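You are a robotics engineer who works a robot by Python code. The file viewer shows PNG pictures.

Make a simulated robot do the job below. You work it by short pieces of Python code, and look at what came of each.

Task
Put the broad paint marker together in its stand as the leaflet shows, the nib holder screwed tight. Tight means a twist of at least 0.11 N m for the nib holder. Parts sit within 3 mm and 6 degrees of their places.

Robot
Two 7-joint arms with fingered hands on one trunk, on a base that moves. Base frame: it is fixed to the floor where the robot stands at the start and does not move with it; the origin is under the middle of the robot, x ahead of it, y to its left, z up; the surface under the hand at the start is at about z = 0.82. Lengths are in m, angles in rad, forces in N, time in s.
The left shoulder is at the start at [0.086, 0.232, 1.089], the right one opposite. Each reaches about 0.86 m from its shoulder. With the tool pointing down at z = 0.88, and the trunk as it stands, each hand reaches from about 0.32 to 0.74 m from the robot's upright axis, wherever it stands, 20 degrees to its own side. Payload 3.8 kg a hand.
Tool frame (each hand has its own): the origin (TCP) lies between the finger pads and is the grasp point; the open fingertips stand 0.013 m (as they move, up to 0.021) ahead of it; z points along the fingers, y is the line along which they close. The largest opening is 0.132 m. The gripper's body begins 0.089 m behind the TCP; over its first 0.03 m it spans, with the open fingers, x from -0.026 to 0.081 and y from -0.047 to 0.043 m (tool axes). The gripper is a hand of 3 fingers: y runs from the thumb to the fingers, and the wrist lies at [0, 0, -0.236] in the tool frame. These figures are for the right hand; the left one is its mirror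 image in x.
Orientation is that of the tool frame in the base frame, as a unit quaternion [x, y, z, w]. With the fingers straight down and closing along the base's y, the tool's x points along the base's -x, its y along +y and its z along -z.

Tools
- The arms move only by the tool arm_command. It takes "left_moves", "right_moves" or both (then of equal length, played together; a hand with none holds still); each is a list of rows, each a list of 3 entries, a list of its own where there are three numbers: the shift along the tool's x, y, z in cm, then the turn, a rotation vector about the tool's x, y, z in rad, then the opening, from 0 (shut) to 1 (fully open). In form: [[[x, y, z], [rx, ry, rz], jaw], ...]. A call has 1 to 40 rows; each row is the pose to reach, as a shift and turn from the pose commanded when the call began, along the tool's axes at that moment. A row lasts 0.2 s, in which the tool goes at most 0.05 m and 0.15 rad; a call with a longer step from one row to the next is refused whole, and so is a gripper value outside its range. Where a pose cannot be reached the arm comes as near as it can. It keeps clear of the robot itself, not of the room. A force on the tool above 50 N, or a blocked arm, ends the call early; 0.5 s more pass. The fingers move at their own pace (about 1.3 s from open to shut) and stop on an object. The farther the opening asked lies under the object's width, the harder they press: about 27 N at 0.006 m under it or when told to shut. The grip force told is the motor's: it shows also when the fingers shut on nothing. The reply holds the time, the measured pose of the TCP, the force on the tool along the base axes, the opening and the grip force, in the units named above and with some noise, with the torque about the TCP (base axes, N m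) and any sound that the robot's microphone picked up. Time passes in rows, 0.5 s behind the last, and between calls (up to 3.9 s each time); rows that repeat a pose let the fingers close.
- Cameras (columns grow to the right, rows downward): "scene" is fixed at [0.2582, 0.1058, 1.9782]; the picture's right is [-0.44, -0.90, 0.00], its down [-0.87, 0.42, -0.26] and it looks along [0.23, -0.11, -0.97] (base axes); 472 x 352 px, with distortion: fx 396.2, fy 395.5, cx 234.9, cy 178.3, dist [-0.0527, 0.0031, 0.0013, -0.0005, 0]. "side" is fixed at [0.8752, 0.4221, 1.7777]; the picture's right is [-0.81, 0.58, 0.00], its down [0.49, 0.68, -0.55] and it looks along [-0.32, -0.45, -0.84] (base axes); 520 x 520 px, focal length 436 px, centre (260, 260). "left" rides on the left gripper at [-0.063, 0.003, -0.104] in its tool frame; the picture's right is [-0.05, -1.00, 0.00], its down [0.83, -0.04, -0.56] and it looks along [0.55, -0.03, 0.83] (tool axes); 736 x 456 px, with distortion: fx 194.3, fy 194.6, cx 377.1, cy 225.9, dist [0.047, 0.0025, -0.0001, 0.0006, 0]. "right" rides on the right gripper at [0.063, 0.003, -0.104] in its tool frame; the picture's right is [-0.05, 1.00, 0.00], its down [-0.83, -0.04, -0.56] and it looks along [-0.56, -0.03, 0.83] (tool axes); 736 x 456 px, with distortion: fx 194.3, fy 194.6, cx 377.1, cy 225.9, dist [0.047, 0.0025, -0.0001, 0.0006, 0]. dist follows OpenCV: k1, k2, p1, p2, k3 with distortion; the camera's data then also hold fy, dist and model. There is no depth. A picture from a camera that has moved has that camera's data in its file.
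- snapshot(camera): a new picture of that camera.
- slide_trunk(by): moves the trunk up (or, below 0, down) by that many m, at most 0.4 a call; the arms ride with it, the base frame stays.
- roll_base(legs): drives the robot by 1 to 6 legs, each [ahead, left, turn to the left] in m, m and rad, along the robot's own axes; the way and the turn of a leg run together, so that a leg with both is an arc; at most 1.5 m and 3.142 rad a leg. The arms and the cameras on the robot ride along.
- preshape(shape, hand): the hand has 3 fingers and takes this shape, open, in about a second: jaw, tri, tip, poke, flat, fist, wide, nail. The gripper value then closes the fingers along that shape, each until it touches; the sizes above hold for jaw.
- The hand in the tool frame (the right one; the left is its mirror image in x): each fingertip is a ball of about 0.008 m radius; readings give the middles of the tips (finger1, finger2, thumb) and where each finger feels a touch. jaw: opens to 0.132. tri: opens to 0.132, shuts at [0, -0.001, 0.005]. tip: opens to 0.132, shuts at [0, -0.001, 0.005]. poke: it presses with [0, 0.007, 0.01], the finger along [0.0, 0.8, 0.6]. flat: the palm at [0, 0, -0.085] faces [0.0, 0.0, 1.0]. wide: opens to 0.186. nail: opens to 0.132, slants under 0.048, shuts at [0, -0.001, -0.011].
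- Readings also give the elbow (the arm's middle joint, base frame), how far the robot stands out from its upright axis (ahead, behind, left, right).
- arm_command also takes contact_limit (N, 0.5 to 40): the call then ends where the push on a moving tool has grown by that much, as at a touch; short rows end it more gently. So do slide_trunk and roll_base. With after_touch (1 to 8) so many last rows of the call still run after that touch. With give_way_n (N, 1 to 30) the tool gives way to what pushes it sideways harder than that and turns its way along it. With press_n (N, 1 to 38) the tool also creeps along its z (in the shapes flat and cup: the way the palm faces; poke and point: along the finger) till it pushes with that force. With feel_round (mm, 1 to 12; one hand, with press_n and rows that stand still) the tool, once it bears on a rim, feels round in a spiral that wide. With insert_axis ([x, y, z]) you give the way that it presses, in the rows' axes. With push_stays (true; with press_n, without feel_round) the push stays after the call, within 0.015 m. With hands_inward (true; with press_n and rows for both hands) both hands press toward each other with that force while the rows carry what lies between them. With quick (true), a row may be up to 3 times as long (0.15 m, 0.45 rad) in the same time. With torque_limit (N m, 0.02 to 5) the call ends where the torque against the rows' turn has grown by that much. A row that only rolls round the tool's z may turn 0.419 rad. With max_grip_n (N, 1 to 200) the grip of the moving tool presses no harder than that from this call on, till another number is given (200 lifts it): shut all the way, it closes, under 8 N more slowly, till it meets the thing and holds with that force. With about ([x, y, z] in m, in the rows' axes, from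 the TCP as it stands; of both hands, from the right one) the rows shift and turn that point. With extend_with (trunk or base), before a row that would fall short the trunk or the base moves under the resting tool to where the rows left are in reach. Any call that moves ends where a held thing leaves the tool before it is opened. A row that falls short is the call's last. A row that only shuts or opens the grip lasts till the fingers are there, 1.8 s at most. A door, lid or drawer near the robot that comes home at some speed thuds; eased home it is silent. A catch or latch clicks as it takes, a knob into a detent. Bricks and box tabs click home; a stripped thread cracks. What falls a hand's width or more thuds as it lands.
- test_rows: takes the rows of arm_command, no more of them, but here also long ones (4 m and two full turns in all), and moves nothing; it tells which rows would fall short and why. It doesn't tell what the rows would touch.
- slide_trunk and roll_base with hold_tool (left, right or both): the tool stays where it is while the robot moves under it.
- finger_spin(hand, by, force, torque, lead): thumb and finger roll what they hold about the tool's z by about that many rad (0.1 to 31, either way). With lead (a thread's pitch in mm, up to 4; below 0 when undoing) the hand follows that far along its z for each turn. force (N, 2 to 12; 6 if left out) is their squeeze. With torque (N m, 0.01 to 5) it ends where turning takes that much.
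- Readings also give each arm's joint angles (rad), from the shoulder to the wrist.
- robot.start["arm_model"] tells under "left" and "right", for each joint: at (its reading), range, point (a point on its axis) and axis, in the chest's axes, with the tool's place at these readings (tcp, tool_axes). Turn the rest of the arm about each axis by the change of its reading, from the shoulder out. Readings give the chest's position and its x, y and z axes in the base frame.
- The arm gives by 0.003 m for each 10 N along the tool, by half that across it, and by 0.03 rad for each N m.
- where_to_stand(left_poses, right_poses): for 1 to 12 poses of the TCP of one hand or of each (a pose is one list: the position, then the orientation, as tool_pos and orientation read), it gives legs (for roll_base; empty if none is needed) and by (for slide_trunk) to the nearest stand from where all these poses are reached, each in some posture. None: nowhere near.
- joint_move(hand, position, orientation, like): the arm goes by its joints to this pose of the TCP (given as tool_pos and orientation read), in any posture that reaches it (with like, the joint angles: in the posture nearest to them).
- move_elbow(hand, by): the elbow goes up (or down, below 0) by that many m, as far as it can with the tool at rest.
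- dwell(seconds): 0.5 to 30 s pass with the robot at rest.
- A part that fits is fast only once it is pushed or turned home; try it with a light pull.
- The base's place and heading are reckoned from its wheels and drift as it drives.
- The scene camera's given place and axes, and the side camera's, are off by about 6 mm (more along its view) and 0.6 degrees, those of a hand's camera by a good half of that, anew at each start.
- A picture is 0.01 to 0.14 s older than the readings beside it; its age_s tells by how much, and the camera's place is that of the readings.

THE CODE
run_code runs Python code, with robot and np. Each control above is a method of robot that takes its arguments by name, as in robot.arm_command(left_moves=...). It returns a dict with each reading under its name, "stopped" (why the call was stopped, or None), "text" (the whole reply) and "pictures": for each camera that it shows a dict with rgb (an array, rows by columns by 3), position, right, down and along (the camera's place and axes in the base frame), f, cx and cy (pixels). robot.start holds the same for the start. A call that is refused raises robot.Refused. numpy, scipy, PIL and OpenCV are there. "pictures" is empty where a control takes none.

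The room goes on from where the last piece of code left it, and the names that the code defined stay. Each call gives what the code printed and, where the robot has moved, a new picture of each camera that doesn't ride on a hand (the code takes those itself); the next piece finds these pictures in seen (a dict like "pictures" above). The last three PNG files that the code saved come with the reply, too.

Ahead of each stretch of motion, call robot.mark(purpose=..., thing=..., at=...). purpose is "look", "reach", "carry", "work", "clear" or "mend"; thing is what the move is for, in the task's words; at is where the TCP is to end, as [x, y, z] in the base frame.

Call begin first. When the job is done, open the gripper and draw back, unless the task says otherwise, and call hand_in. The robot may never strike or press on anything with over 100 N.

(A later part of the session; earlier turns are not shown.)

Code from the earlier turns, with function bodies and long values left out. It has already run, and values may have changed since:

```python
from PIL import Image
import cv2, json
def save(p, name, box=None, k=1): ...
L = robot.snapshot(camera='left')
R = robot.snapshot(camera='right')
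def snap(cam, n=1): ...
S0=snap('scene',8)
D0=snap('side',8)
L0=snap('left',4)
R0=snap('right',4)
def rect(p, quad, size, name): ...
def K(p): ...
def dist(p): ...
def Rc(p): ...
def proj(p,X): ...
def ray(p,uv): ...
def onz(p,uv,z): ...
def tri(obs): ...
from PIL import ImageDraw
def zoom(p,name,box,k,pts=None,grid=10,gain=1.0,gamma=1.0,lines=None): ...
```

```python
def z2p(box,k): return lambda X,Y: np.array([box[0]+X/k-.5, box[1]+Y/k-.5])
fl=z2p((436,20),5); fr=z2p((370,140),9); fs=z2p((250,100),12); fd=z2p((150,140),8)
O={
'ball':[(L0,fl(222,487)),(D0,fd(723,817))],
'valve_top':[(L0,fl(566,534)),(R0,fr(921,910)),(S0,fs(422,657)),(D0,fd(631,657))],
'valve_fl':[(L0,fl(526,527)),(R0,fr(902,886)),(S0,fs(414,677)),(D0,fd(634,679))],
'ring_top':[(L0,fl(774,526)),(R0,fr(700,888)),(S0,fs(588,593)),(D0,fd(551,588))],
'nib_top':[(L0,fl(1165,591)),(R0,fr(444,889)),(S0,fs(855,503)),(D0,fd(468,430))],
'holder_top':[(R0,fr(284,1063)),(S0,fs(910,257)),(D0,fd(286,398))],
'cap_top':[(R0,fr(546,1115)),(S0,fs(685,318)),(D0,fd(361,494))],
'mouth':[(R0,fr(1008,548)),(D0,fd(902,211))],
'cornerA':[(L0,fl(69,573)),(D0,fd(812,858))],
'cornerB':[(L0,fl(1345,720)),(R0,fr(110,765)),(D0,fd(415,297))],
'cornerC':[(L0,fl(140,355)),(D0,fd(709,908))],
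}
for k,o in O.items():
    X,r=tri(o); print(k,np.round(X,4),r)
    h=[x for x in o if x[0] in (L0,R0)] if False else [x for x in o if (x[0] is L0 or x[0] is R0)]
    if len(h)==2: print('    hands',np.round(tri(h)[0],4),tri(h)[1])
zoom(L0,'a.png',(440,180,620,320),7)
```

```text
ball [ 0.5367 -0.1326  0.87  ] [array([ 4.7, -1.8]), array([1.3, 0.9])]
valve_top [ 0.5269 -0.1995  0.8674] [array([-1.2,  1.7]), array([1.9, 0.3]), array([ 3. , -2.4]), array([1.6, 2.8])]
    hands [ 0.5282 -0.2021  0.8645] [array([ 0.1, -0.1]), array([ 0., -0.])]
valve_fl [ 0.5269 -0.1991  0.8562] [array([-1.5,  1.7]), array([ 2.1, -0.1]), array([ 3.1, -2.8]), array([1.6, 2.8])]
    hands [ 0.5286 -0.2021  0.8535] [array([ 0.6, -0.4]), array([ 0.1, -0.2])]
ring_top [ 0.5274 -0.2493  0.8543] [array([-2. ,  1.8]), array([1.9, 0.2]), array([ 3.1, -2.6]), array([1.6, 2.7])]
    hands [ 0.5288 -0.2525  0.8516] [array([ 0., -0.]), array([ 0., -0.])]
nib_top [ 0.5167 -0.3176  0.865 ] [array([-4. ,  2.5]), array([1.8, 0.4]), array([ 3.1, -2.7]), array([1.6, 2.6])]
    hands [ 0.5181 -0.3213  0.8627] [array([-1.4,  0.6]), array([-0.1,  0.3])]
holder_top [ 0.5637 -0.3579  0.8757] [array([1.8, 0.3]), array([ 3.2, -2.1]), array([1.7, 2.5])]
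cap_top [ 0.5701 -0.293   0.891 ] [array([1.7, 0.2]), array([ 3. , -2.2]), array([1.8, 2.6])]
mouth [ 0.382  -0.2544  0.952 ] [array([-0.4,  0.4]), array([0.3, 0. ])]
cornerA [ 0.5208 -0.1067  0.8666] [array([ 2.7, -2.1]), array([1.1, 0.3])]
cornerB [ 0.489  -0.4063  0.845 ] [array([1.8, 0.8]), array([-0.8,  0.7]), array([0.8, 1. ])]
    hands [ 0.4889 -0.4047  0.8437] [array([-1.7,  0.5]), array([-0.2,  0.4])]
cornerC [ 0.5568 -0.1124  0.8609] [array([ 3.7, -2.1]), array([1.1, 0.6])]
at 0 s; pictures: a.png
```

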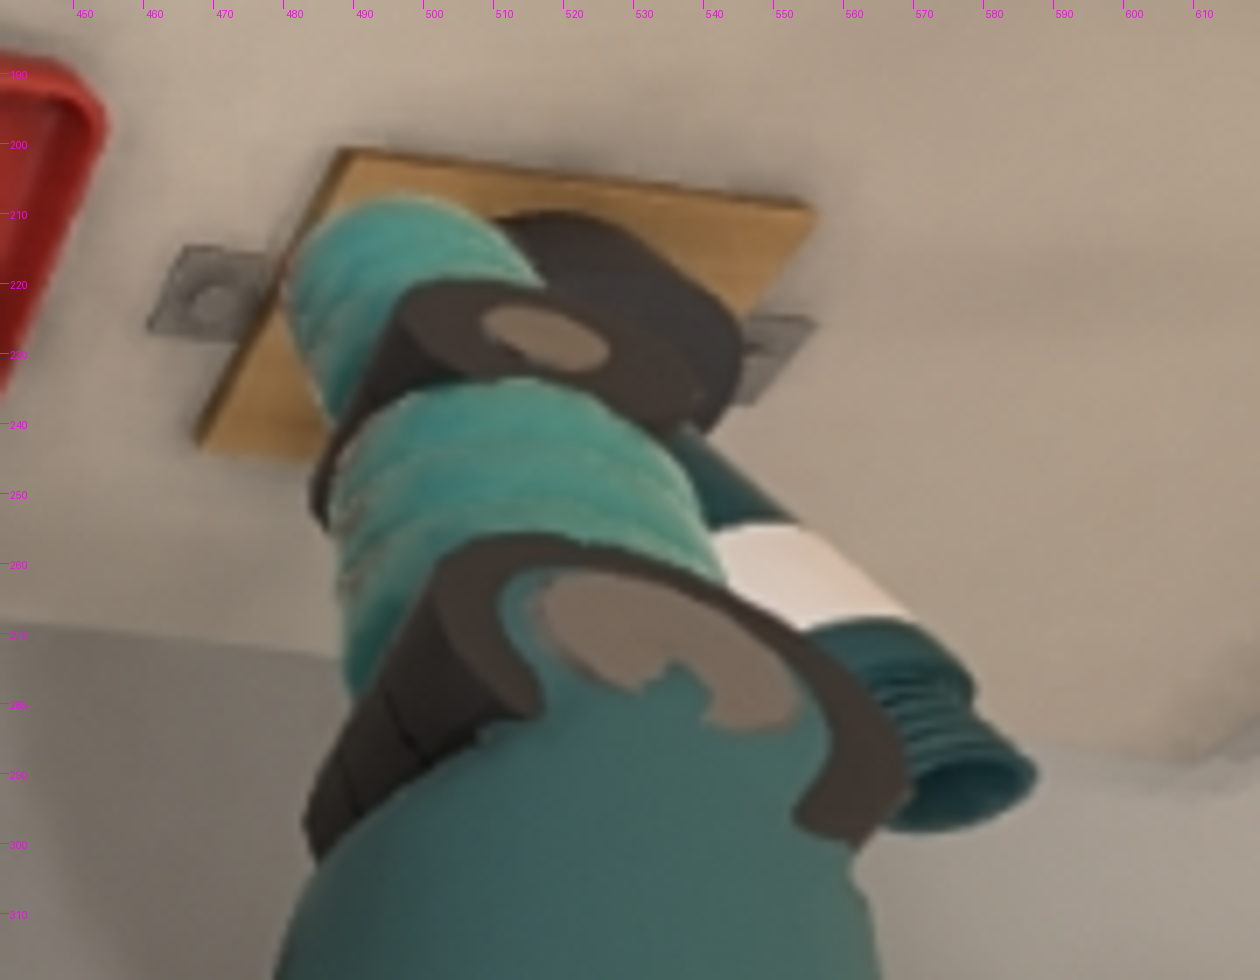

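```python
from scipy.spatial.transform import Rotation as Rot, Slerp
from scipy.optimize import least_squares
fl2=z2p((440,180),7)
O['mouth'].append((L0,fl2(955,792)))
O['boltL']=[(L0,fl2(211,301)),(R0,fr(1050,318)),(D0,fd(990,571))]
O['boltR']=[(R0,fr(502,303)),(D0,fd(810,348))]
O['standFR']=[(L0,fl2(820,211)),(R0,fr(526,466)),(D0,fd(738,405))]
O['standNL']=[(L0,fl2(202,447)),(R0,fr(1066,131))]
O['trayFR']=[(R0,fr(92,1070)),(S0,fs(970,113)),(D0,fd(129,455))]
f2=lambda X,Y:np.array([X/2-.5,Y/2-.5]); f3=lambda X,Y:np.array([X/3-.5,Y/3-.5]); fb=z2p((100,290),6)
O['red1']=[(L0,f2(284,85)),(R0,f2(1278,487)),(D0,fb(1239,313))]
O['white1']=[(S0,f3(479,557)),(D0,fb(1133,360))]
O['white2']=[(S0,f3(430,574)),(D0,fb(1205,470))]
O['blueFL']=[(S0,f3(514,454)),(D0,fb(830,365))]
O['blueNL']=[(L0,f2(497,195)),(D0,fb(1191,162)),(R0,f2(1209,457))]
O['blueNR']=[(L0,f2(813,251)),(D0,fd(884,987))]
for p,c in ((S0,'scene'),(D0,'side'),(L0,'left'),(R0,'right')): p['cam']=c
CAL={c:np.zeros(6) for c in ('scene','side','left','right')}
def corr(p,c=None):
    c=CAL[p['cam']] if c is None else c
    M=Rc(p); q=dict(p); q['position']=p['position']+c[:3]@M
    M2=Rot.from_rotvec(c[3:]).as_matrix()@M
    q['right'],q['down'],q['along']=M2; return q
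def bundle(O,extra=None,verbose=True):
    names=list(O); cams=list(CAL)
    x0=np.concatenate([CAL[c] for c in cams]+[tri([(corr(p),uv) for p,uv in O[n]])[0] for n in names])
    def res(x):
        r=[]; C={c:x[6*i:6*i+6] for i,c in enumerate(cams)}
        for c in cams:
            s=(0.004,0.007) if c in('scene','side') else (0.002,0.004)
            r+=list(C[c][:3]/s[0])+list(C[c][3:]/s[1])
        cache={}
        for j,n in enumerate(names):
            X=x[24+3*j:27+3*j]
            for p,uv in O[n]:
                if id(p) not in cache: cache[id(p)]=corr(p,C[p['cam']])
                r+=list((proj(cache[id(p)],X)-uv)/0.4)
        if extra: r+=list(extra(C))
        return np.array(r)
    s=least_squares(res,x0,loss='soft_l1',x_scale=0.001)
    for i,c in enumerate(cams): CAL[c]=s.x[6*i:6*i+6]
    cov=np.linalg.inv(s.jac.T@s.jac); sd=np.sqrt(np.diag(cov))
    P={n:s.x[24+3*j:27+3*j] for j,n in enumerate(names)}
    if verbose:
        for c in cams: print(c,np.round(CAL[c][:3]*1e3,1),np.round(np.degrees(CAL[c][3:]),2))
        for j,n in enumerate(names): print(n,np.round(P[n],4),np.round(sd[24+3*j:27+3*j]*1e3,1),[np.round(proj(corr(p),P[n])-uv,1).tolist() for p,uv in O[n]])
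    return P
P=bundle(O)
print('ball on z',onz(corr(L0),fl(222,487),0.846))
print('table corners',onz(corr(R0),f2(650,210),0.82),onz(corr(R0),f2(682,560),0.82),onz(corr(S0),f3(1240,590),0.82),onz(corr(S0),f3(1035,190),0.82))
print('wall foot',onz(corr(R0),f2(718,20),0.0),onz(corr(R0),f2(718,200),0.0))
print('leaflet top',tri([(corr(S0),f3(500,127)),(corr(D0),fb(105,88))]), tri([(corr(S0),f3(1035,0)),(corr(D0),(44,135))]))
```

```text
scene [ 2.2 -2.3  4.7] [-0.36 -0.3  -0.12]
side [ 2.   2.4 -9.6] [ 0.33 -0.08 -0.19]
left [ 2.9 -0.9  2.5] [0.05 0.14 0.13]
right [ 1.8  0.6 -4.5] [ 0.11 -0.14  0.08]
ball [ 0.5332 -0.1389  0.8492] [2.2 3.4 5.1] [[0.0, -0.0], [0.1, 0.0]]
valve_top [ 0.5281 -0.1988  0.8685] [2.2 2.7 3. ] [[-0.0, 0.0], [-0.2, 0.3], [-0.1, 0.3], [0.1, -0.0]]
valve_fl [ 0.5282 -0.1987  0.8573] [2.2 2.7 3. ] [[-0.1, -0.0], [0.0, -0.0], [0.1, -0.2], [-0.0, -0.2]]
ring_top [ 0.5287 -0.2487  0.8546] [2.2 2.8 3.1] [[0.0, -0.0], [-0.0, 0.0], [0.1, -0.0], [0.1, 0.1]]
nib_top [ 0.5186 -0.3175  0.8646] [2.2 2.8 3.1] [[-0.0, 0.2], [-0.0, 0.2], [0.0, -0.3], [-0.2, 0.3]]
holder_top [ 0.5658 -0.3582  0.8759] [2.5 2.9 3.2] [[0.1, 0.1], [0.2, 0.1], [-0.1, 0.1]]
cap_top [ 0.5721 -0.2928  0.8918] [2.4 2.8 3.1] [[-0.1, 0.1], [-0.0, 0.1], [0.1, 0.0]]
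mouth [ 0.3832 -0.247   0.9489] [2.1 2.6 2.7] [[0.2, -0.3], [-0.1, -0.0], [0.1, -0.1]]
cornerA [ 0.5143 -0.1156  0.8371] [2.3 3.3 5.4] [[0.0, -0.0], [0.0, 0.0]]
cornerB [ 0.49   -0.4015  0.844 ] [2.3 3.1 3.3] [[-0.1, -0.1], [-0.1, 0.2], [0.1, -0.3]]
cornerC [ 0.5548 -0.1174  0.8412] [2.2 3.2 4.6] [[-0.1, 0.0], [-0.3, -0.1]]
boltL [ 0.3893 -0.1842  0.8277] [2.3 2.8 3.2] [[0.3, -0.2], [0.2, -0.2], [0.0, 0.1]]
boltR [ 0.3792 -0.3078  0.8275] [2.4 2.8 3.5] [[-0.1, 0.1], [0.2, 0.0]]
standFR [ 0.4184 -0.2988  0.8295] [2.2 2.8 3.2] [[0.0, 0.1], [-0.0, 0.0], [-0.1, 0.2]]
standNL [ 0.3486 -0.1935  0.8296] [2.3 2.8 3.2] [[-0.2, 0.1], [-0.2, 0.1]]
trayFR [ 0.6088 -0.4108  0.8292] [2.9 3.2 4. ] [[0.0, -0.3], [-0.5, 0.1], [-0.3, -0.6]]
red1 [0.5679 0.1782 0.8457] [2.4 3.8 3.3] [[-0.1, 0.1], [-0.3, -0.0], [-0.1, -0.0]]
white1 [0.6124 0.1704 0.8475] [2.7 3.7 5.8] [[0.1, -0.1], [0.1, 0.1]]
white2 [0.6175 0.2199 0.8491] [2.8 3.9 6.3] [[0.1, -0.2], [0.2, 0.1]]
blueFL [0.7024 0.0974 0.8264] [2.9 3.5 5.8] [[-0.1, 0.2], [-0.1, -0.1]]
blueNL [0.5363 0.1121 0.8266] [2.3 3.5 3.4] [[0.2, -0.2], [0.1, 0.1], [0.5, -0.1]]
blueNR [ 0.5206 -0.0651  0.8279] [2.3 3.  4.5] [[0.1, -0.1], [0.3, -0.0]]
ball on z [ 0.53299932 -0.14037848  0.846     ]
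table corners [ 0.25297291 -0.49124901  0.82      ] [ 0.69866374 -0.53363321  0.82      ] [ 0.25180468 -0.49922849  0.82      ] [ 0.73560526 -0.54404444  0.82      ]
wall foot [-0.03622625 -0.46508827  0.        ] [ 0.26508337 -0.49844014  0.        ]
leaflet top (array([ 0.87707658, -0.00917426,  1.09143926]), [array([-0.2,  0.6]), array([-0.8, -0.4])]) (array([ 0.81291276, -0.51663091,  1.07341267]), [array([ 1.5, -4.4]), array([4.8, 3. ])])
at 0 s; pictures: none, as the robot has not moved
```

```python
AM=robot.start['arm_model']
ST=robot.start
def fk(hand,q,st=None):
    st=st or ST
    m=AM[hand]; Rm=np.eye(3); t=np.zeros(3); pts=[]
    for i in range(7):
        a=np.array(m['axis'][i]); a/=np.linalg.norm(a); p=np.array(m['point'][i])
        pts.append(Rm@p+t)
        Ri=Rot.from_rotvec(a*(q[i]-m['at'][i])).as_matrix()
        t=Rm@(p-Ri@p)+t; Rm=Rm@Ri
    C=np.array(st['chest axes']).T; c=np.array(st['chest position'])
    return C@(Rm@np.array(m['tcp'])+t)+c, C@Rm@np.array(m['tool_axes']).T, [C@p+c for p in pts]
print(fk('right',ST['right_joint angles']))
def down(yaw=0.):  # tool straight down; yaw about base z from the start orientation
    return Rot.from_euler('z',yaw)*Rot.from_quat([0,1,0,0])
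def ik(hand,pos,R,q0,w=0.01,st=None):
    rg=np.array(AM[hand]['range'])
    def f(q):
        p,M,_=fk(hand,q,st); return np.r_[(p-pos)*5,(Rot.from_matrix(M)*R.inv()).as_rotvec(),w*(q-q0)]
    s=least_squares(f,np.clip(q0,rg[:,0]+1e-3,rg[:,1]-1e-3),bounds=(rg[:,0],rg[:,1])); return s.x,np.linalg.norm(s.fun[:6])
np.set_printoptions(precision=4,suppress=True,linewidth=170)
q=np.array(ST['right_joint angles'])
for n,p in (('mid',[0.40,-0.28,1.05]),('overball',[0.5,-0.17,0.95]),('ball',[0.533,-0.14,0.85]),('mouth',[0.383,-0.247,0.97]),('high',[0.383,-0.247,1.07]),('holder',[0.566,-0.358,0.86]),('mouth',[0.383,-0.247,0.97])):
    q,e=ik('right',np.array(p),down(-0.09),q); print(n,q.round(2),round(e,4),fk('right',q)[2][3])
def rel(p0,R0_,p1,R1,jaw):
    return [list(map(float,R0_.inv().apply(np.array(p1)-p0)*100)),list(map(float,(R0_.inv()*R1).as_rotvec())),float(jaw)]
p0=np.array(ST['right_tool_pos']); Rr=Rot.from_quat(ST['right_orientation'])
t=robot.test_rows(right_moves=[rel(p0,Rr,p,down(-0.09),0.3) for p in ([0.40,-0.28,1.05],[0.5,-0.17,0.95],[0.533,-0.14,0.85],[0.5,-0.17,0.98],[0.383,-0.247,0.97],[0.383,-0.247,1.09],[0.566,-0.358,0.95],[0.566,-0.358,0.86])])
print(t)
```

```text
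(array([ 0.30433875, -0.40634595,  1.11285663]), array([[-1.00004227e+00, -9.99924433e-04, -7.84134352e-04],
       [-9.73200754e-04,  9.99999647e-01, -4.84445269e-04],
       [ 7.84465358e-04, -4.53569986e-04, -1.00004286e+00]]), [array([ 0.058258, -0.1754  ,  1.064994]), array([ 0.08566558, -0.23389908,  1.08936707]), array([ 0.17194006, -0.20238851,  1.11967805]), array([ 0.37545027, -0.15207571,  1.20835828]), array([ 0.36957648, -0.23441094,  1.26450485]), array([ 0.30446772, -0.40629693,  1.3491713 ]), array([ 0.30442187, -0.40628507,  1.29416248])])
mid [ 2.41 -0.28  1.41  2.05  1.15  2.01  0.27] 0.0001 [ 0.3253 -0.0247  1.1495]
overball [ 2.72 -0.4   2.19  1.8   1.28  1.54  0.89] 0.0004 [0.2665 0.0169 1.187 ]
ball [ 2.6  -0.4   2.37  1.68  1.38  1.32  1.01] 0.0001 [0.285  0.013  1.1539]
mouth [ 2.94 -0.33  2.24  2.24  1.12  1.4   0.52] 0.0001 [0.2351 0.0101 1.2449]
high [ 2.97 -0.31  1.98  2.07  0.94  1.67  0.56] 0.0 [0.228  0.0047 1.2603]
holder [2.37 0.09 2.17 1.49 1.3  1.33 0.66] 0.0001 [ 0.3841 -0.1288  1.1584]
mouth [ 2.86 -0.38  2.14  2.25  1.15  1.48  0.48] 0.0001 [0.2441 0.0175 1.2211]
{'stopped': None, 'text': 'right hand would fall short: row 3 (row 3: the arm would meet the other arm; short by 0.045 m and 0.0 rad; another posture of the arm reaches the last pose; with extend_with the robot looks for a place from which the rows are in reach)\nright fingertips at the last pose, as now bent (base frame): [[0.561, -0.282, 0.855], [0.585, -0.284, 0.855], [0.56, -0.432, 0.856]]', 'right hand would fall short': 'row 3 (row 3: the arm would meet the other arm; short by 0.045 m and 0.0 rad; another posture of the arm reaches the last pose; with extend_with the robot looks for a place from which the rows are in reach)', 'right fingertips at the last pose, as now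 bent (base frame)': [[0.561, -0.282, 0.855], [0.585, -0.284, 0.855], [0.56, -0.432, 0.856]], 'pictures': {}}
at 0 s; pictures: scene, side
```

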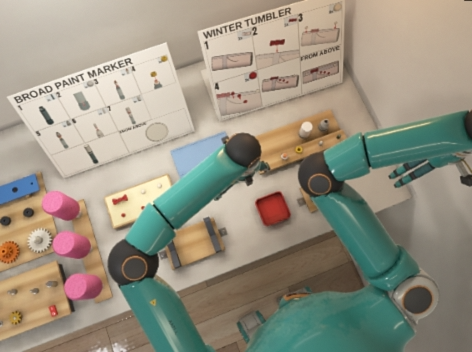

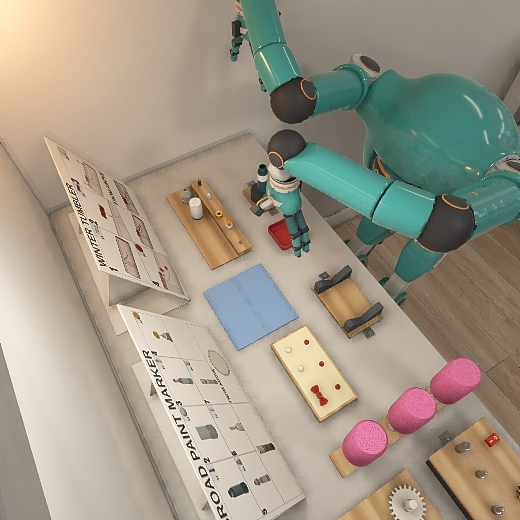

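```python
def manifold(hand,pos,R,q0,st=None,j=2,vals=None):
    rg=np.array(AM[hand]['range']); q=np.array(q0)
    for v in vals:
        def f(x):
            p,M,_=fk(hand,x,st); return np.r_[(p-pos)*5,(Rot.from_matrix(M)*R.inv()).as_rotvec(),(x[j]-v)]
        s=least_squares(f,q); q=s.x
        print('  ',q.round(2),round(s.cost,5),'margin',round(min((q-rg[:,0]).min(),(rg[:,1]-q).min()),2),fk(hand,q,st)[2][3].round(3))
for dz in (0,0.1):
    st=dict(ST); st['chest position']=np.array(ST['chest position'])+[0,0,dz]
    for z in (0.97,1.05):
        print('dz',dz,'z',z); manifold('right',np.array([0.383,-0.247,z]),down(-0.09),[2.9,-.3,2.2,2.2,1.1,1.4,.5],st,j=1,vals=[-0.4,-0.2,0,0.2,0.4,0.7,1.0])
```

```text
dz 0 z 0.97
   [ 2.82 -0.4   2.1   2.25  1.17  1.51  0.47] 0.0 margin 0.0 [0.247 0.02  1.212]
   [ 3.09 -0.2   2.44  2.24  1.02  1.22  0.62] 0.0 margin -0.13 [ 0.216 -0.015  1.294]
   [ 3.23 -0.    2.63  2.23  0.84  1.01  0.8 ] 0.0 margin -0.27 [ 0.195 -0.062  1.348]
   [3.32 0.2  2.78 2.22 0.61 0.85 1.02] 0.0 margin -0.36 [ 0.18  -0.117  1.384]
   [3.38 0.4  2.9  2.22 0.33 0.75 1.3 ] 0.0 margin -0.41 [ 0.17  -0.176  1.404]
   [ 3.43  0.7   3.07  2.22 -0.17  0.73  1.78] 0.0 margin -0.51 [ 0.164 -0.268  1.409]
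   [ 3.42  1.    3.25  2.22 -0.6   0.85  2.2 ] 0.0 margin -0.69 [ 0.169 -0.356  1.385]
dz 0 z 1.05
   [ 2.62 -0.4   1.62  2.12  1.07  1.89  0.39] 0.0 margin 0.0 [0.276 0.012 1.181]
   [ 3.17 -0.2   2.29  2.1   0.86  1.43  0.7 ] 0.0 margin -0.2 [ 0.194 -0.016  1.31 ]
   [3.35 0.   2.54 2.09 0.67 1.23 0.91] 0.0 margin -0.38 [ 0.159 -0.065  1.364]
   [3.46 0.2  2.72 2.09 0.46 1.1  1.14] 0.0 margin -0.49 [ 0.136 -0.12   1.398]
   [3.53 0.4  2.86 2.08 0.22 1.02 1.39] 0.0 margin -0.56 [ 0.122 -0.181  1.417]
   [ 3.58  0.7   3.05  2.08 -0.15  1.01  1.77] 0.0 margin -0.61 [ 0.116 -0.272  1.42 ]
   [ 3.58  1.    3.26  2.08 -0.49  1.11  2.12] 0.0 margin -0.69 [ 0.127 -0.358  1.394]
dz 0.1 z 0.97
   [ 2.72 -0.4   2.34  2.33  1.43  1.3   0.4 ] 0.0 margin 0.0 [0.267 0.018 1.283]
   [ 2.9  -0.2   2.58  2.32  1.32  1.03  0.46] 0.0 margin -0.02 [ 0.263 -0.016  1.354]
   [ 3.01 -0.    2.75  2.31  1.18  0.8   0.56] 0.0 margin -0.18 [ 0.259 -0.062  1.406]
   [3.07 0.2  2.87 2.31 0.97 0.6  0.72] 0.0 margin -0.31 [ 0.255 -0.115  1.442]
   [3.12 0.4  2.98 2.3  0.62 0.44 1.03] 0.0 margin -0.42 [ 0.252 -0.173  1.465]
   [ 3.14  0.7   3.14  2.3  -0.24  0.38  1.84] 0.0 margin -0.58 [ 0.247 -0.265  1.472]
   [ 3.11  1.    3.32  2.3  -0.91  0.56  2.45] 0.0 margin -0.76 [ 0.244 -0.353  1.449]
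dz 0.1 z 1.05
   [ 2.82 -0.4   2.15  2.27  1.21  1.46  0.46] 0.0 margin 0.0 [0.249 0.02  1.309]
   [ 3.06 -0.2   2.47  2.26  1.07  1.17  0.6 ] 0.0 margin -0.09 [ 0.224 -0.015  1.388]
   [ 3.19 -0.    2.66  2.25  0.9   0.96  0.76] 0.0 margin -0.23 [ 0.207 -0.061  1.441]
   [3.28 0.2  2.8  2.25 0.67 0.8  0.97] 0.0 margin -0.31 [ 0.194 -0.116  1.478]
   [3.33 0.4  2.92 2.25 0.37 0.69 1.26] 0.0 margin -0.37 [ 0.185 -0.175  1.499]
   [ 3.38  0.7   3.08  2.24 -0.18  0.65  1.78] 0.0 margin -0.52 [ 0.179 -0.267  1.505]
   [ 3.37  1.    3.26  2.24 -0.64  0.79  2.23] 0.0 margin -0.69 [ 0.182 -0.355  1.48 ]
at 0 s; pictures: none, as the robot has not moved
```

```python
from scipy.optimize import minimize
def best_margin(pos,R,st,q0=np.array([2.6,-.1,1.8,2.0,1.1,1.6,.3])):
    rg=np.array(AM['right']['range'])
    def con(x):
        p,M,_=fk('right',x[:7],st); return np.r_[(p-pos)*5,(Rot.from_matrix(M)*R.inv()).as_rotvec()]
    s=minimize(lambda x:-x[7],np.r_[q0,0],constraints=[{'type':'eq','fun':con},{'type':'ineq','fun':lambda x:np.r_[x[:7]-rg[:,0]-x[7],rg[:,1]-x[:7]-x[7]]}],method='SLSQP')
    return s.x[7],s.x[:7]
keys={'ball':[0.533,-0.14,0.85],'mouth':[0.383,-0.247,0.96],'high':[0.383,-0.247,1.07],'holder':[0.566,-0.358,0.85]}
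for dx,dy,dz in ((0,0,0),(0,0.1,0),(0,0.15,0),(0,0.2,0),(-0.04,0.12,0),(0,0.15,0.05)):
    st=dict(ST); st['chest position']=np.array(ST['chest position'])+[dx,dy,dz]
    print(dx,dy,dz)
    for k,p in keys.items():
        m,q=best_margin(np.array(p),down(-0.09),st); print('   ',k,round(m,2),q.round(2),fk('right',q,st)[2][3].round(3))
print(robot.where_to_stand(right_poses=[list(p)+list(down(-0.09).as_quat()) for p in keys.values()])['text'])
```

```text
0 0 0
    ball 0.07 [ 2.67 -0.33  2.5   1.67  1.29  1.23  1.03] [0.287 0.004 1.178]
    mouth 0.06 [ 2.91 -0.35  2.24  2.26  1.15  1.39  0.51] [0.239 0.012 1.237]
    high 0.06 [ 2.9  -0.34  1.9   2.07  0.97  1.72  0.52] [0.238 0.008 1.245]
    holder 0.46 [2.31 0.06 2.1  1.49 1.38 1.38 0.65] [ 0.387 -0.124  1.137]
0 0.1 0
    ball 0.22 [ 2.55 -0.18  2.35  1.73  1.32  1.25  0.78] [0.33  0.061 1.174]
    mouth 0.3 [ 2.67 -0.1   1.98  2.19  1.16  1.42  0.22] [0.319 0.043 1.228]
    high 0.28 [ 2.69 -0.08  1.68  2.    0.99  1.73  0.24] [0.314 0.037 1.244]
    holder 0.56 [2.18 0.29 2.   1.31 1.41 1.45 0.55] [ 0.408 -0.106  1.119]
0 0.15 0
    ball 0.3 [ 2.48 -0.1   2.26  1.71  1.34  1.27  0.67] [0.352 0.084 1.167]
    mouth 0.4 [2.57 0.03 1.89 2.12 1.18 1.45 0.11] [0.35  0.049 1.22 ]
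    high 0.31 [2.65 0.07 1.66 1.93 0.99 1.69 0.17] [0.335 0.043 1.253]
    holder 0.56 [2.14 0.44 2.01 1.16 1.39 1.45 0.55] [ 0.409 -0.105  1.117]
0 0.2 0
    ball 0.39 [ 2.4  -0.01  2.17  1.67  1.36  1.32  0.58] [0.372 0.103 1.155]
    mouth 0.5 [2.47 0.17 1.81 2.02 1.21 1.5  0.02] [0.375 0.052 1.206]
    high 0.34 [2.63 0.22 1.66 1.83 0.99 1.67 0.12] [0.349 0.047 1.261]
    holder 0.54 [2.09 0.6  2.02 0.96 1.36 1.47 0.58] [ 0.401 -0.11   1.112]
-0.04 0.12 0
    ball 0.3 [ 2.45 -0.1   2.26  1.53  1.31  1.3   0.84] [0.315 0.052 1.158]
    mouth 0.37 [ 2.6  -0.03  1.96  2.03  1.19  1.46  0.28] [0.3   0.04  1.218]
    high 0.3 [2.67 0.01 1.74 1.84 1.02 1.71 0.33] [0.288 0.031 1.249]
    holder 0.54 [2.13 0.43 2.02 1.   1.37 1.46 0.71] [ 0.369 -0.134  1.112]
0 0.15 0.05
    ball 0.28 [ 2.38 -0.12  2.28  1.7   1.43  1.22  0.65] [0.359 0.083 1.184]
    mouth 0.35 [2.61 0.09 2.09 2.16 1.23 1.24 0.11] [0.35  0.037 1.283]
    high 0.39 [2.58 0.04 1.72 2.03 1.08 1.62 0.12] [0.347 0.049 1.278]
    holder 0.58 [2.02 0.4  1.99 1.15 1.51 1.43 0.54] [ 0.41  -0.106  1.126]
legs: []
by: 0.0
at 0 s; pictures: scene, side
```

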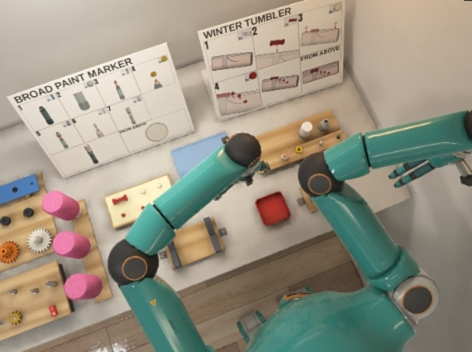

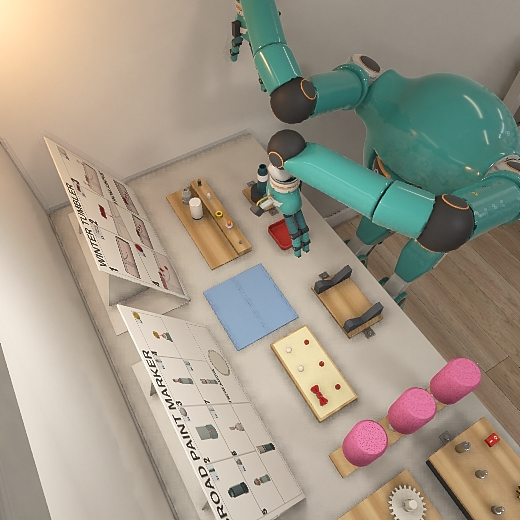

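```python
robot.mark(purpose='reach',thing='mixing ball',at=[0.305,-0.256,1.113])
r=robot.roll_base(legs=[[0,0.15,0]])
print(r['text'])
def snapc(cam,n=4):
    p=snap(cam,n); p['cam']=cam; return p
R1=snapc('right'); L1=snapc('left')
save(R1,'r.png',k=2); save(L1,'l.png',k=2)
```

```text
t: 1.8
left_tool_pos: [0.4868, 0.1236, 0.9867]
left_orientation: [-0.001, 1.0, -0.001, 0.001]
left_wrist_force: [0.0, -0.1, 0.4]
left_torque: [-0.03, 0.03, 0.04]
left_grip_width: 0.1318
left_grip_force: 0.1
left_shape: jaw
left_fingertips: [[-0.012, 0.0743, 0.0054], [0.0115, 0.0742, 0.0048], [0.0005, -0.0755, 0.0033]]
left_joint angles: [2.405, 0.674, -1.494, 1.484, -1.152, 1.548, -0.262]
left_elbow: [0.3844, 0.4048, 1.2152]
right_tool_pos: [0.308, -0.2508, 1.1133]
right_orientation: [-0.002, 1.0, -0.001, 0.0]
right_wrist_force: [-0.3, -0.1, -0.5]
right_torque: [-0.02, 0.02, 0.01]
right_grip_width: 0.1318
right_grip_force: 0.0
right_shape: jaw
right_fingertips: [[0.0119, 0.0737, 0.0055], [-0.0114, 0.0744, 0.0047], [-0.0003, -0.0748, 0.005]]
right_joint angles: [2.421, 0.19, 1.189, 2.019, 0.925, 2.002, -0.363]
right_elbow: [0.3777, 0.0044, 1.21]
trunk travel left (down, up): [-0.375, 0.107]
robot x, y, heading: [0.0041, 0.1506, 0.003]
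stands out: [0.574, 0.28, 0.316, 0.489]
chest position: [0.0418, 0.1545, 1.0751]
chest axes: [[0.8929, 0.0023, -0.4503], [-0.0032, 1.0, -0.0013], [0.4503, 0.0026, 0.8929]]
at 2 s; pictures: scene, side, r.png, l.png
```

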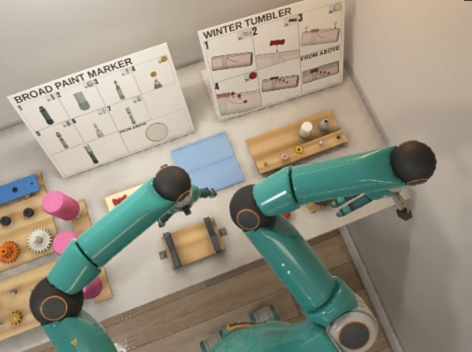

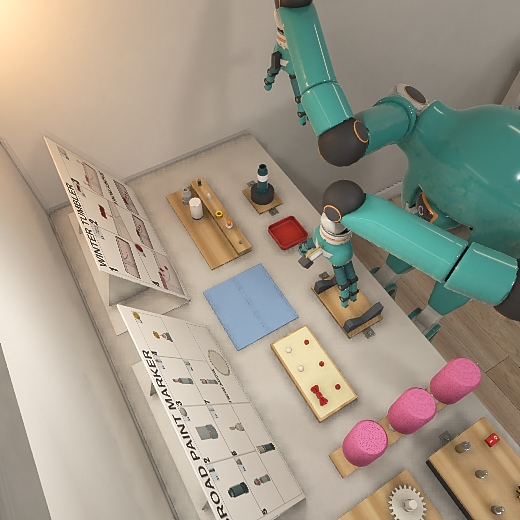

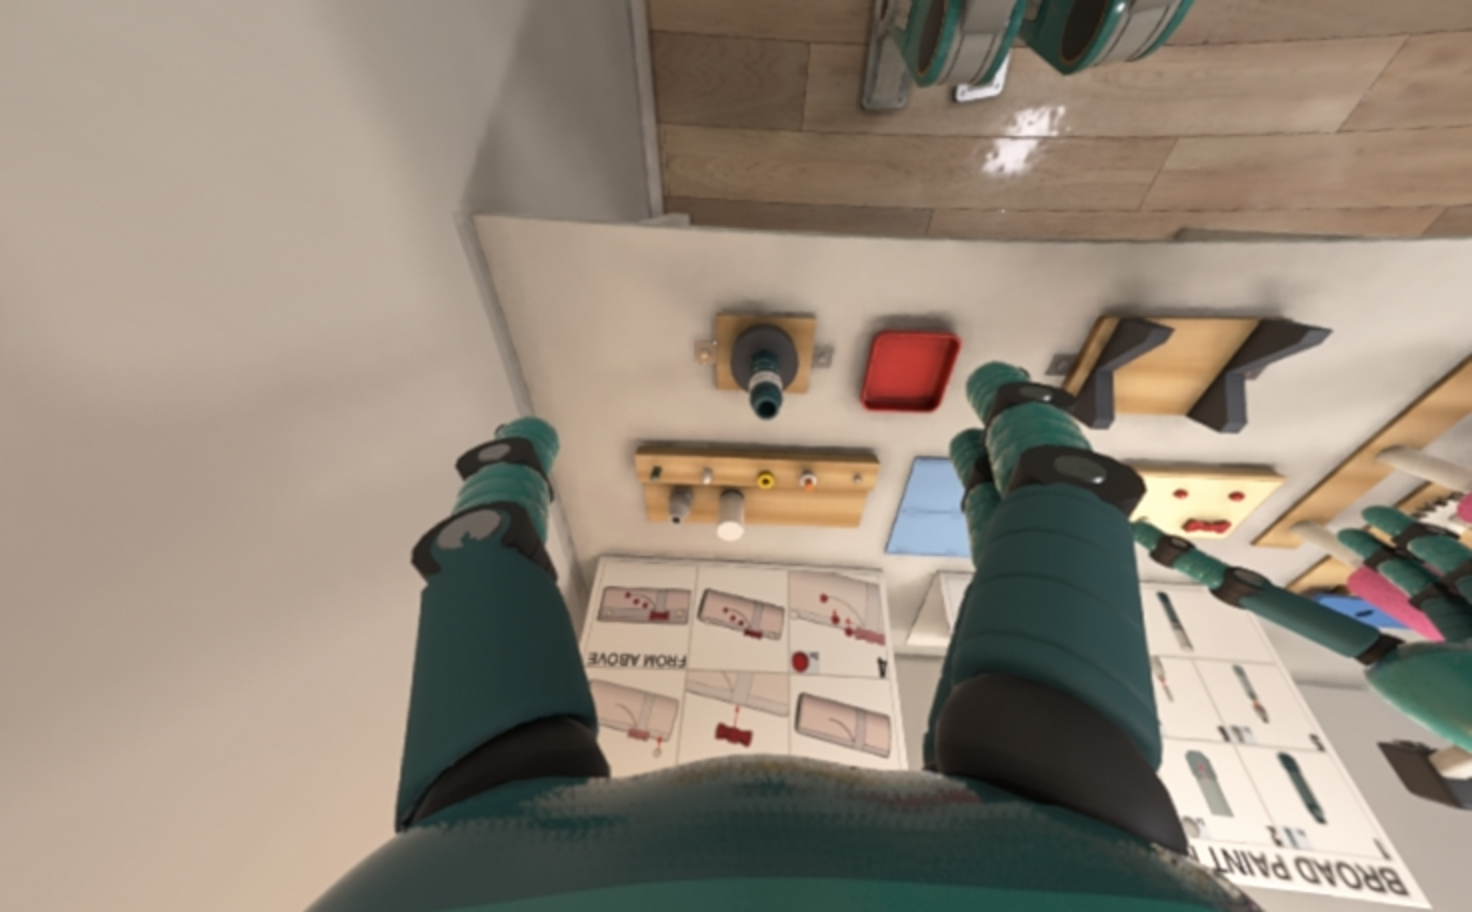

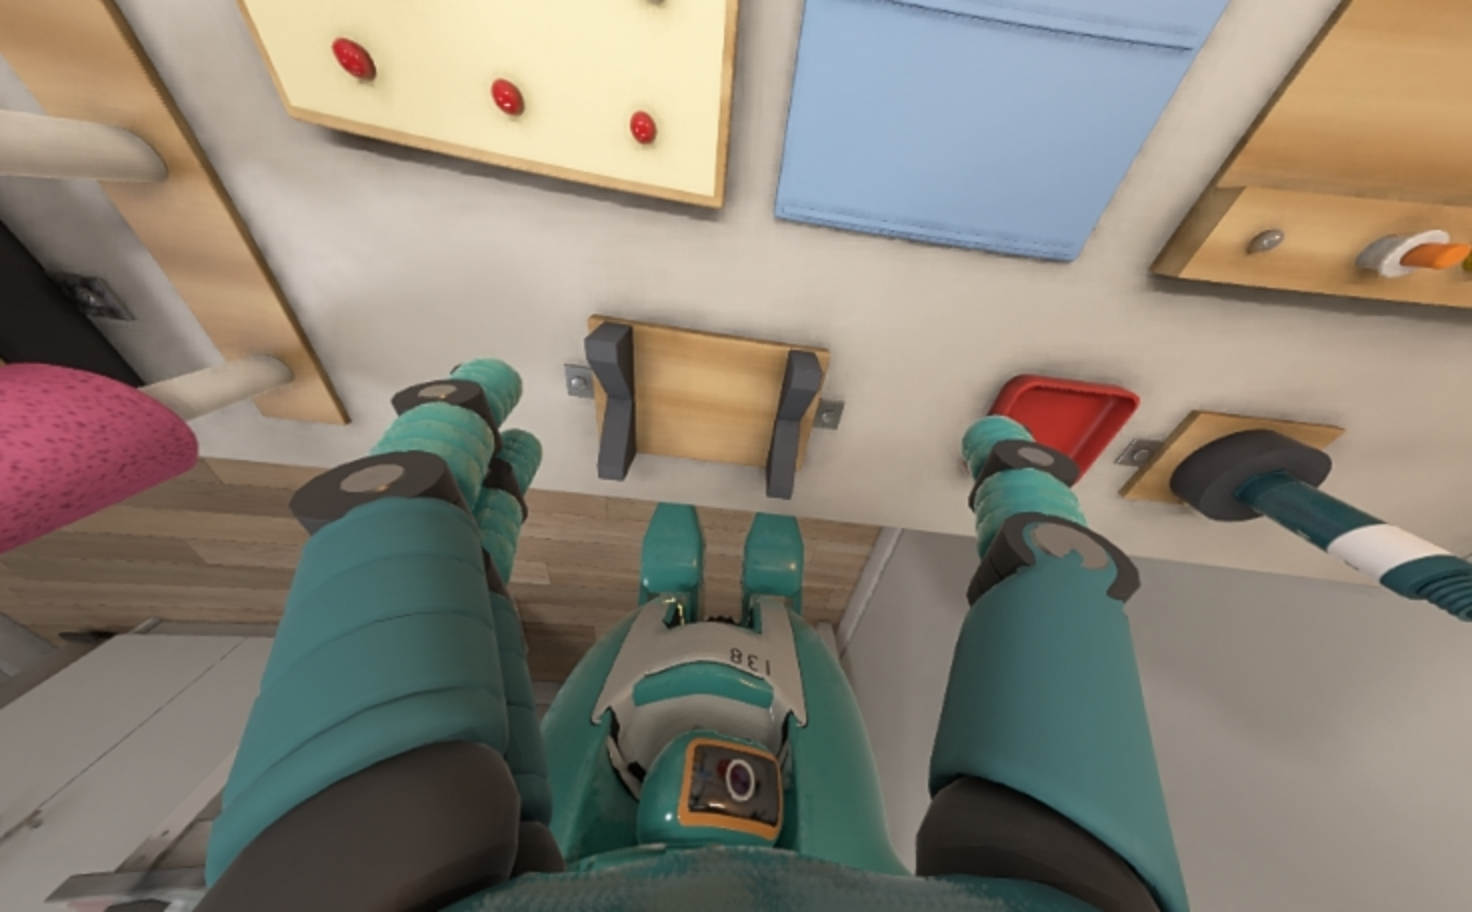

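```python
LAST=r
robot.mark(purpose='reach',thing='mixing ball',at=[0.533,-0.14,0.895])
r=robot.preshape(shape='nail',hand='right'); LAST=r
def show(r,h='right'):
    keys=['t',h+'_tool_pos',h+'_orientation',h+'_wrist_force',h+'_torque',h+'_grip_width',h+'_grip_force',h+'_fingertips',h+'_joint angles',h+'_elbow']
    for l in r['text'].split('\n'):
        if l.startswith(('left_' if h=='right' else 'right_','robot x','stands out','chest axes','trunk travel')): continue
        print(l)
show(r)
def cur(h='right'): return np.array(LAST[h+'_tool_pos']),Rot.from_quat(LAST[h+'_orientation'])
from scipy.interpolate import CubicSpline, PchipInterpolator
def path(pts,R1=None,jaw=None,jaw0=None,step=0.035,h='right',rstep=0.12,n=None,start=None,ease=True):
    p0,R0_=start or cur(h); R1=R1 or R0_
    W=np.array([p0]+[np.array(p,float) for p in pts])
    s=np.r_[0,np.cumsum(np.linalg.norm(np.diff(W,axis=0),axis=1)+1e-9)]
    f=PchipInterpolator(s,W); D=f(np.linspace(0,s[-1],400)); a=np.r_[0,np.cumsum(np.linalg.norm(np.diff(D,axis=0),axis=1)+1e-12)]
    ang=(R0_.inv()*R1).magnitude()
    n=n or max(1,int(np.ceil(max(a[-1]/step,ang/rstep)*1.25)))
    u=np.arange(1,n+1)/n
    if ease: u=0.5*u+0.5*(3*u**2-2*u**3)
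    rv=(R0_.inv()*R1).as_rotvec(); rows=[]
    for ui in u:
        p=np.array([np.interp(ui*a[-1],a,D[:,k]) for k in range(3)])
        j=jaw if jaw0 is None else jaw0+(jaw-jaw0)*min(1,ui*1.2)
        rows.append(rel(p0,R0_,p,R0_*Rot.from_rotvec(rv*ui),j))
    return rows
YAW=-0.10
rows=path([[0.533,-0.14,0.895]],down(YAW),jaw=0.17,jaw0=1.0)
print(robot.test_rows(right_moves=rows+[rel(*cur(),[0.533,-0.14,0.845],down(YAW),0.17)])['text'])
R2=snapc('right'); save(R2,'r.png',k=2)
```

```text
t: 2.7
right_tool_pos: [0.3082, -0.2525, 1.1128]
right_orientation: [-0.002, 1.0, 0.0, 0.0]
right_wrist_force: [0.6, 0.1, -0.3]
right_torque: [-0.02, 0.01, 0.02]
right_grip_width: 0.1318
right_grip_force: 0.0
right_shape: nail
right_fingertips: [[0.0119, 0.0737, 0.0055], [-0.0114, 0.0744, 0.0047], [-0.0003, -0.0748, 0.005]]
right_joint angles: [2.421, 0.19, 1.189, 2.018, 0.923, 2.002, -0.363]
right_elbow: [0.3801, 0.0007, 1.209]
chest position: [0.0431, 0.1516, 1.0739]
every row is in reach
right fingertips at the last pose, as now bent (base frame): [[0.528, -0.065, 0.84], [0.552, -0.068, 0.84], [0.525, -0.215, 0.842]]
at 3 s; pictures: scene, side, r.png
```

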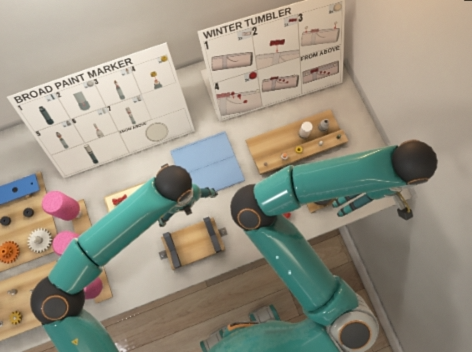

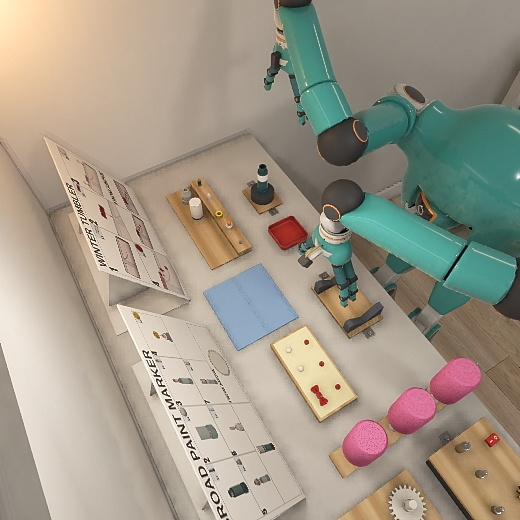

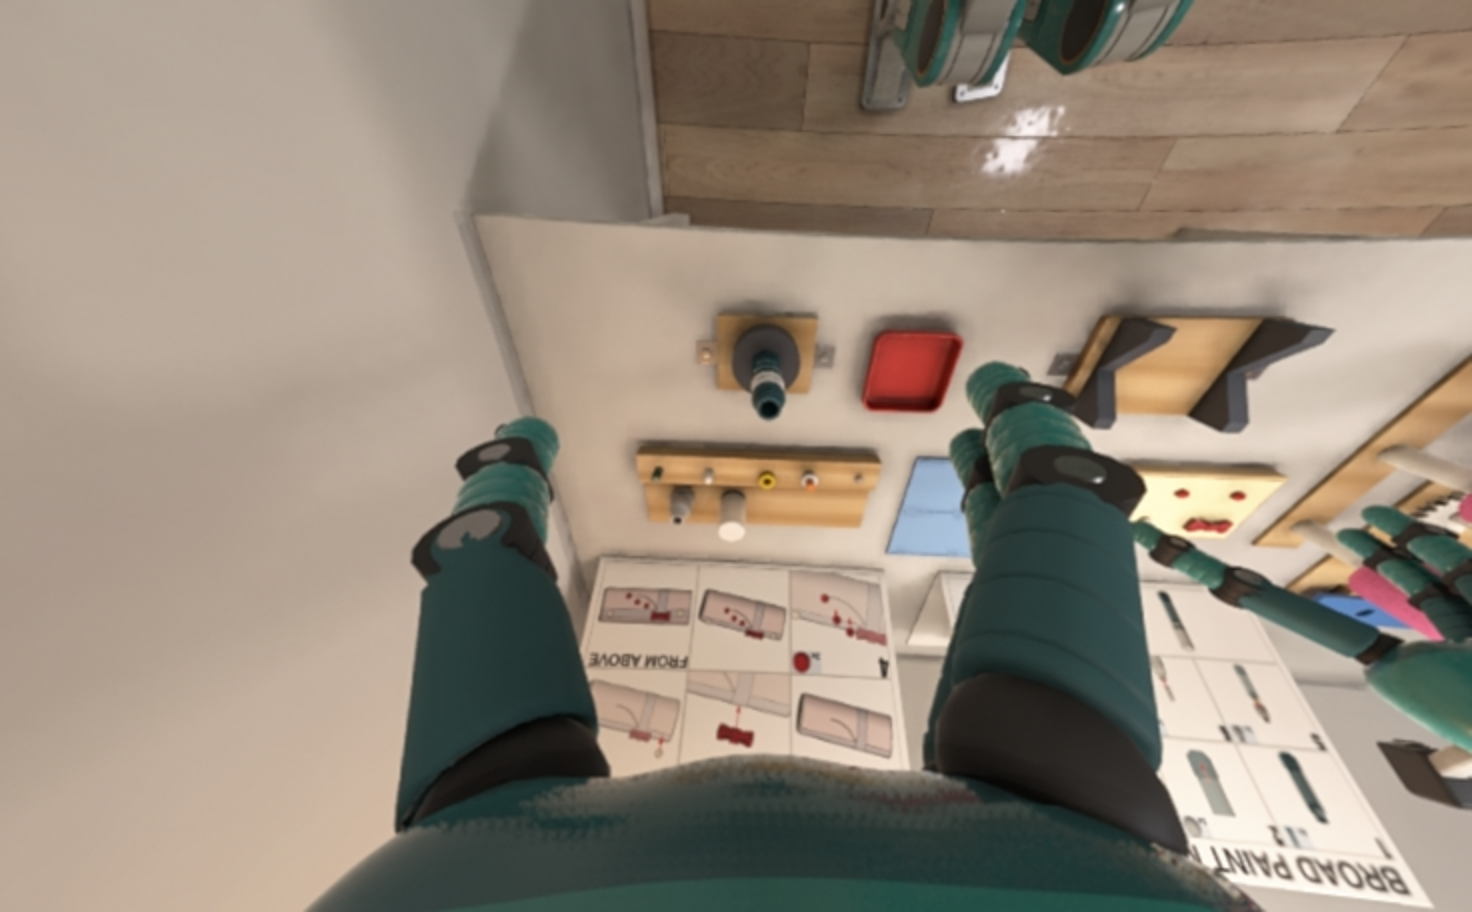

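```python
def go(rows,quiet=False,**kw):
    global LAST
    r=robot.arm_command(right_moves=rows,**kw); LAST=r
    if not quiet: show(r)
    if r['stopped']: print('STOPPED',r['stopped'])
    return r
r=go(rows)
R3=snapc('right'); save(R3,'r.png',k=2)
print({k:v for k,v in R3.items() if k!='rgb'})
```

```text
t: 5.6
right_tool_pos: [0.5349, -0.1417, 0.8963]
right_orientation: [0.05, 0.999, -0.002, -0.003]
right_wrist_force: [0.1, 0.1, 0.2]
right_torque: [-0.02, 0.03, -0.02]
right_grip_width: 0.023
right_grip_force: 0.1
right_shape: nail
right_fingertips: [[0.0127, 0.0167, -0.012], [-0.0121, 0.017, -0.012], [0.0004, -0.0206, -0.0133]]
right_joint angles: [2.276, -0.199, 1.836, 1.707, 1.497, 1.637, 0.641]
right_elbow: [0.3577, 0.0941, 1.1092]
right joints allow a turn about the tool's z of: [2.269, -3.665]
chest position: [0.0416, 0.152, 1.0759]
{'position': array([ 0.4729, -0.1324,  0.9996]), 'right': array([ 0.1503,  0.9886, -0.0031]), 'down': array([ 0.8238, -0.1235,  0.5533]), 'along': array([ 0.5466, -0.0857, -0.8329]), 'f': 194.3, 'cx': 377.1, 'cy': 225.9, 'fy': 194.6, 'dist': array([ 0.047 ,  0.0025, -0.0001,  0.0006,  0.    ]), 'model': 'radial', 'age_s': 0.044, 'cam': 'right'}
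at 6 s; pictures: scene, side, r.png
```

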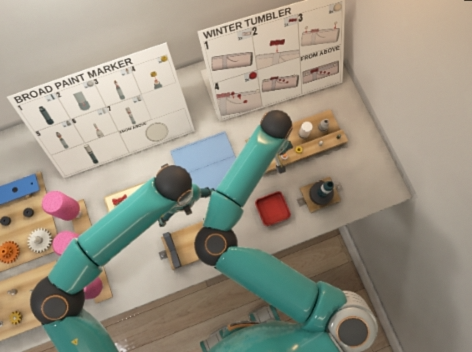

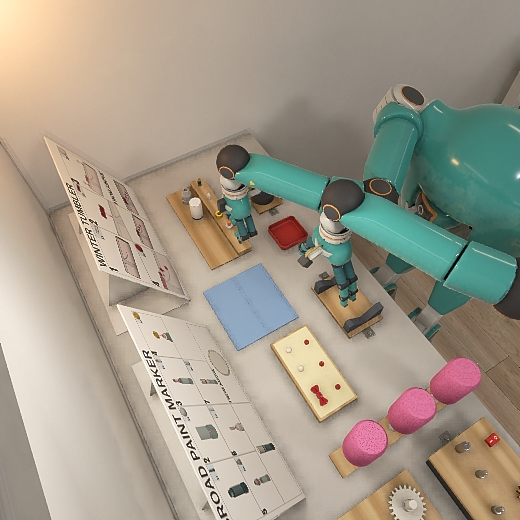

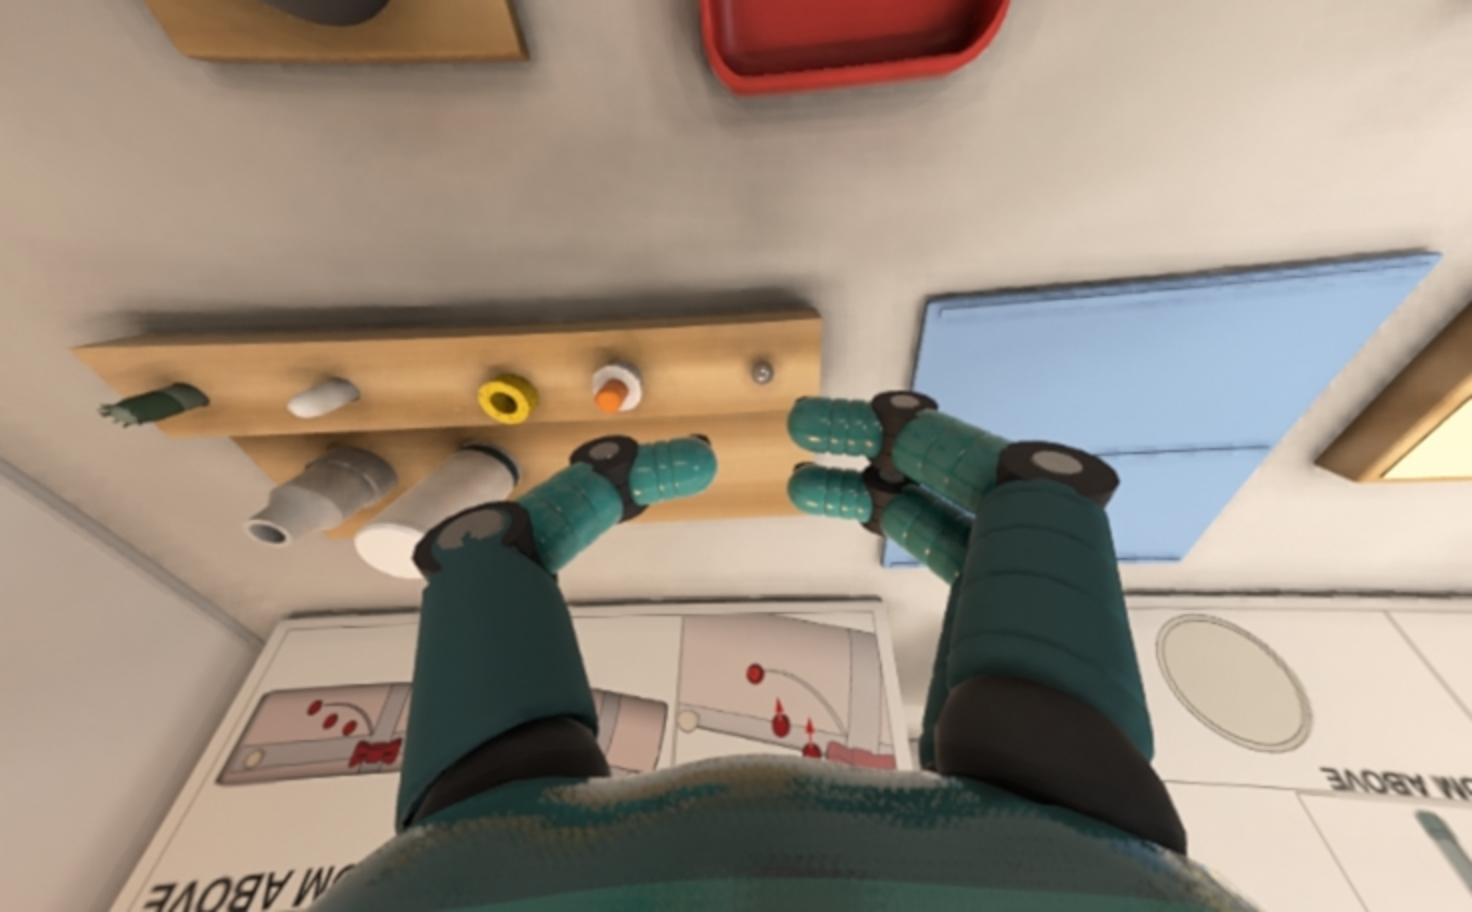

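```python
R3=snapc('right',8)
def tipsW(r=None):
    r=r or LAST; return np.array(r['right_tool_pos'])+Rot.from_quat(r['right_orientation']).apply(np.array(r['right_fingertips']))
print(proj(R3,tipsW()))
zoom(R3,'a.png',(320,165,460,275),10,pts=proj(R3,tipsW()),gamma=0.7)
zoom(R3,'b.png',(220,165,340,225),12,gamma=0.9)
L3=snapc('left',4); zoom(L3,'c.png',(560,20,736,180),8,gamma=0.8)
print(LAST['text'])
```

```text
[[408.2019 207.995 ]
 [407.1239 244.3149]
 [341.5088 231.2862]]
t: 5.6
left_tool_pos: [0.4885, 0.1216, 0.9874]
left_orientation: [-0.001, 1.0, 0.0, 0.001]
left_wrist_force: [0.4, 0.1, 1.0]
left_torque: [0.0, 0.03, 0.05]
left_grip_width: 0.1318
left_grip_force: 0.0
left_shape: jaw
left_fingertips: [[-0.012, 0.0743, 0.0054], [0.0115, 0.0742, 0.0048], [0.0005, -0.0755, 0.0033]]
left_joint angles: [2.402, 0.672, -1.496, 1.484, -1.152, 1.546, -0.262]
left_elbow: [0.3836, 0.402, 1.2197]
right_tool_pos: [0.5349, -0.1417, 0.8963]
right_orientation: [0.05, 0.999, -0.002, -0.003]
right_wrist_force: [0.1, 0.1, 0.2]
right_torque: [-0.02, 0.03, -0.02]
right_grip_width: 0.023
right_grip_force: 0.1
right_shape: nail
right_fingertips: [[0.0127, 0.0167, -0.012], [-0.0121, 0.017, -0.012], [0.0004, -0.0206, -0.0133]]
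right_joint angles: [2.276, -0.199, 1.836, 1.707, 1.497, 1.637, 0.641]
right_elbow: [0.3577, 0.0941, 1.1092]
right joints allow a turn about the tool's z of: [2.269, -3.665]
trunk travel left (down, up): [-0.375, 0.107]
robot x, y, heading: [-0.0026, 0.1507, 0.002]
stands out: [0.583, 0.28, 0.315, 0.368]
chest position: [0.0416, 0.152, 1.0759]
chest axes: [[0.894, 0.0028, -0.4481], [-0.0032, 1.0, 0.0], [0.4481, 0.0015, 0.894]]
at 6 s; pictures: a.png, b.png, c.png
```

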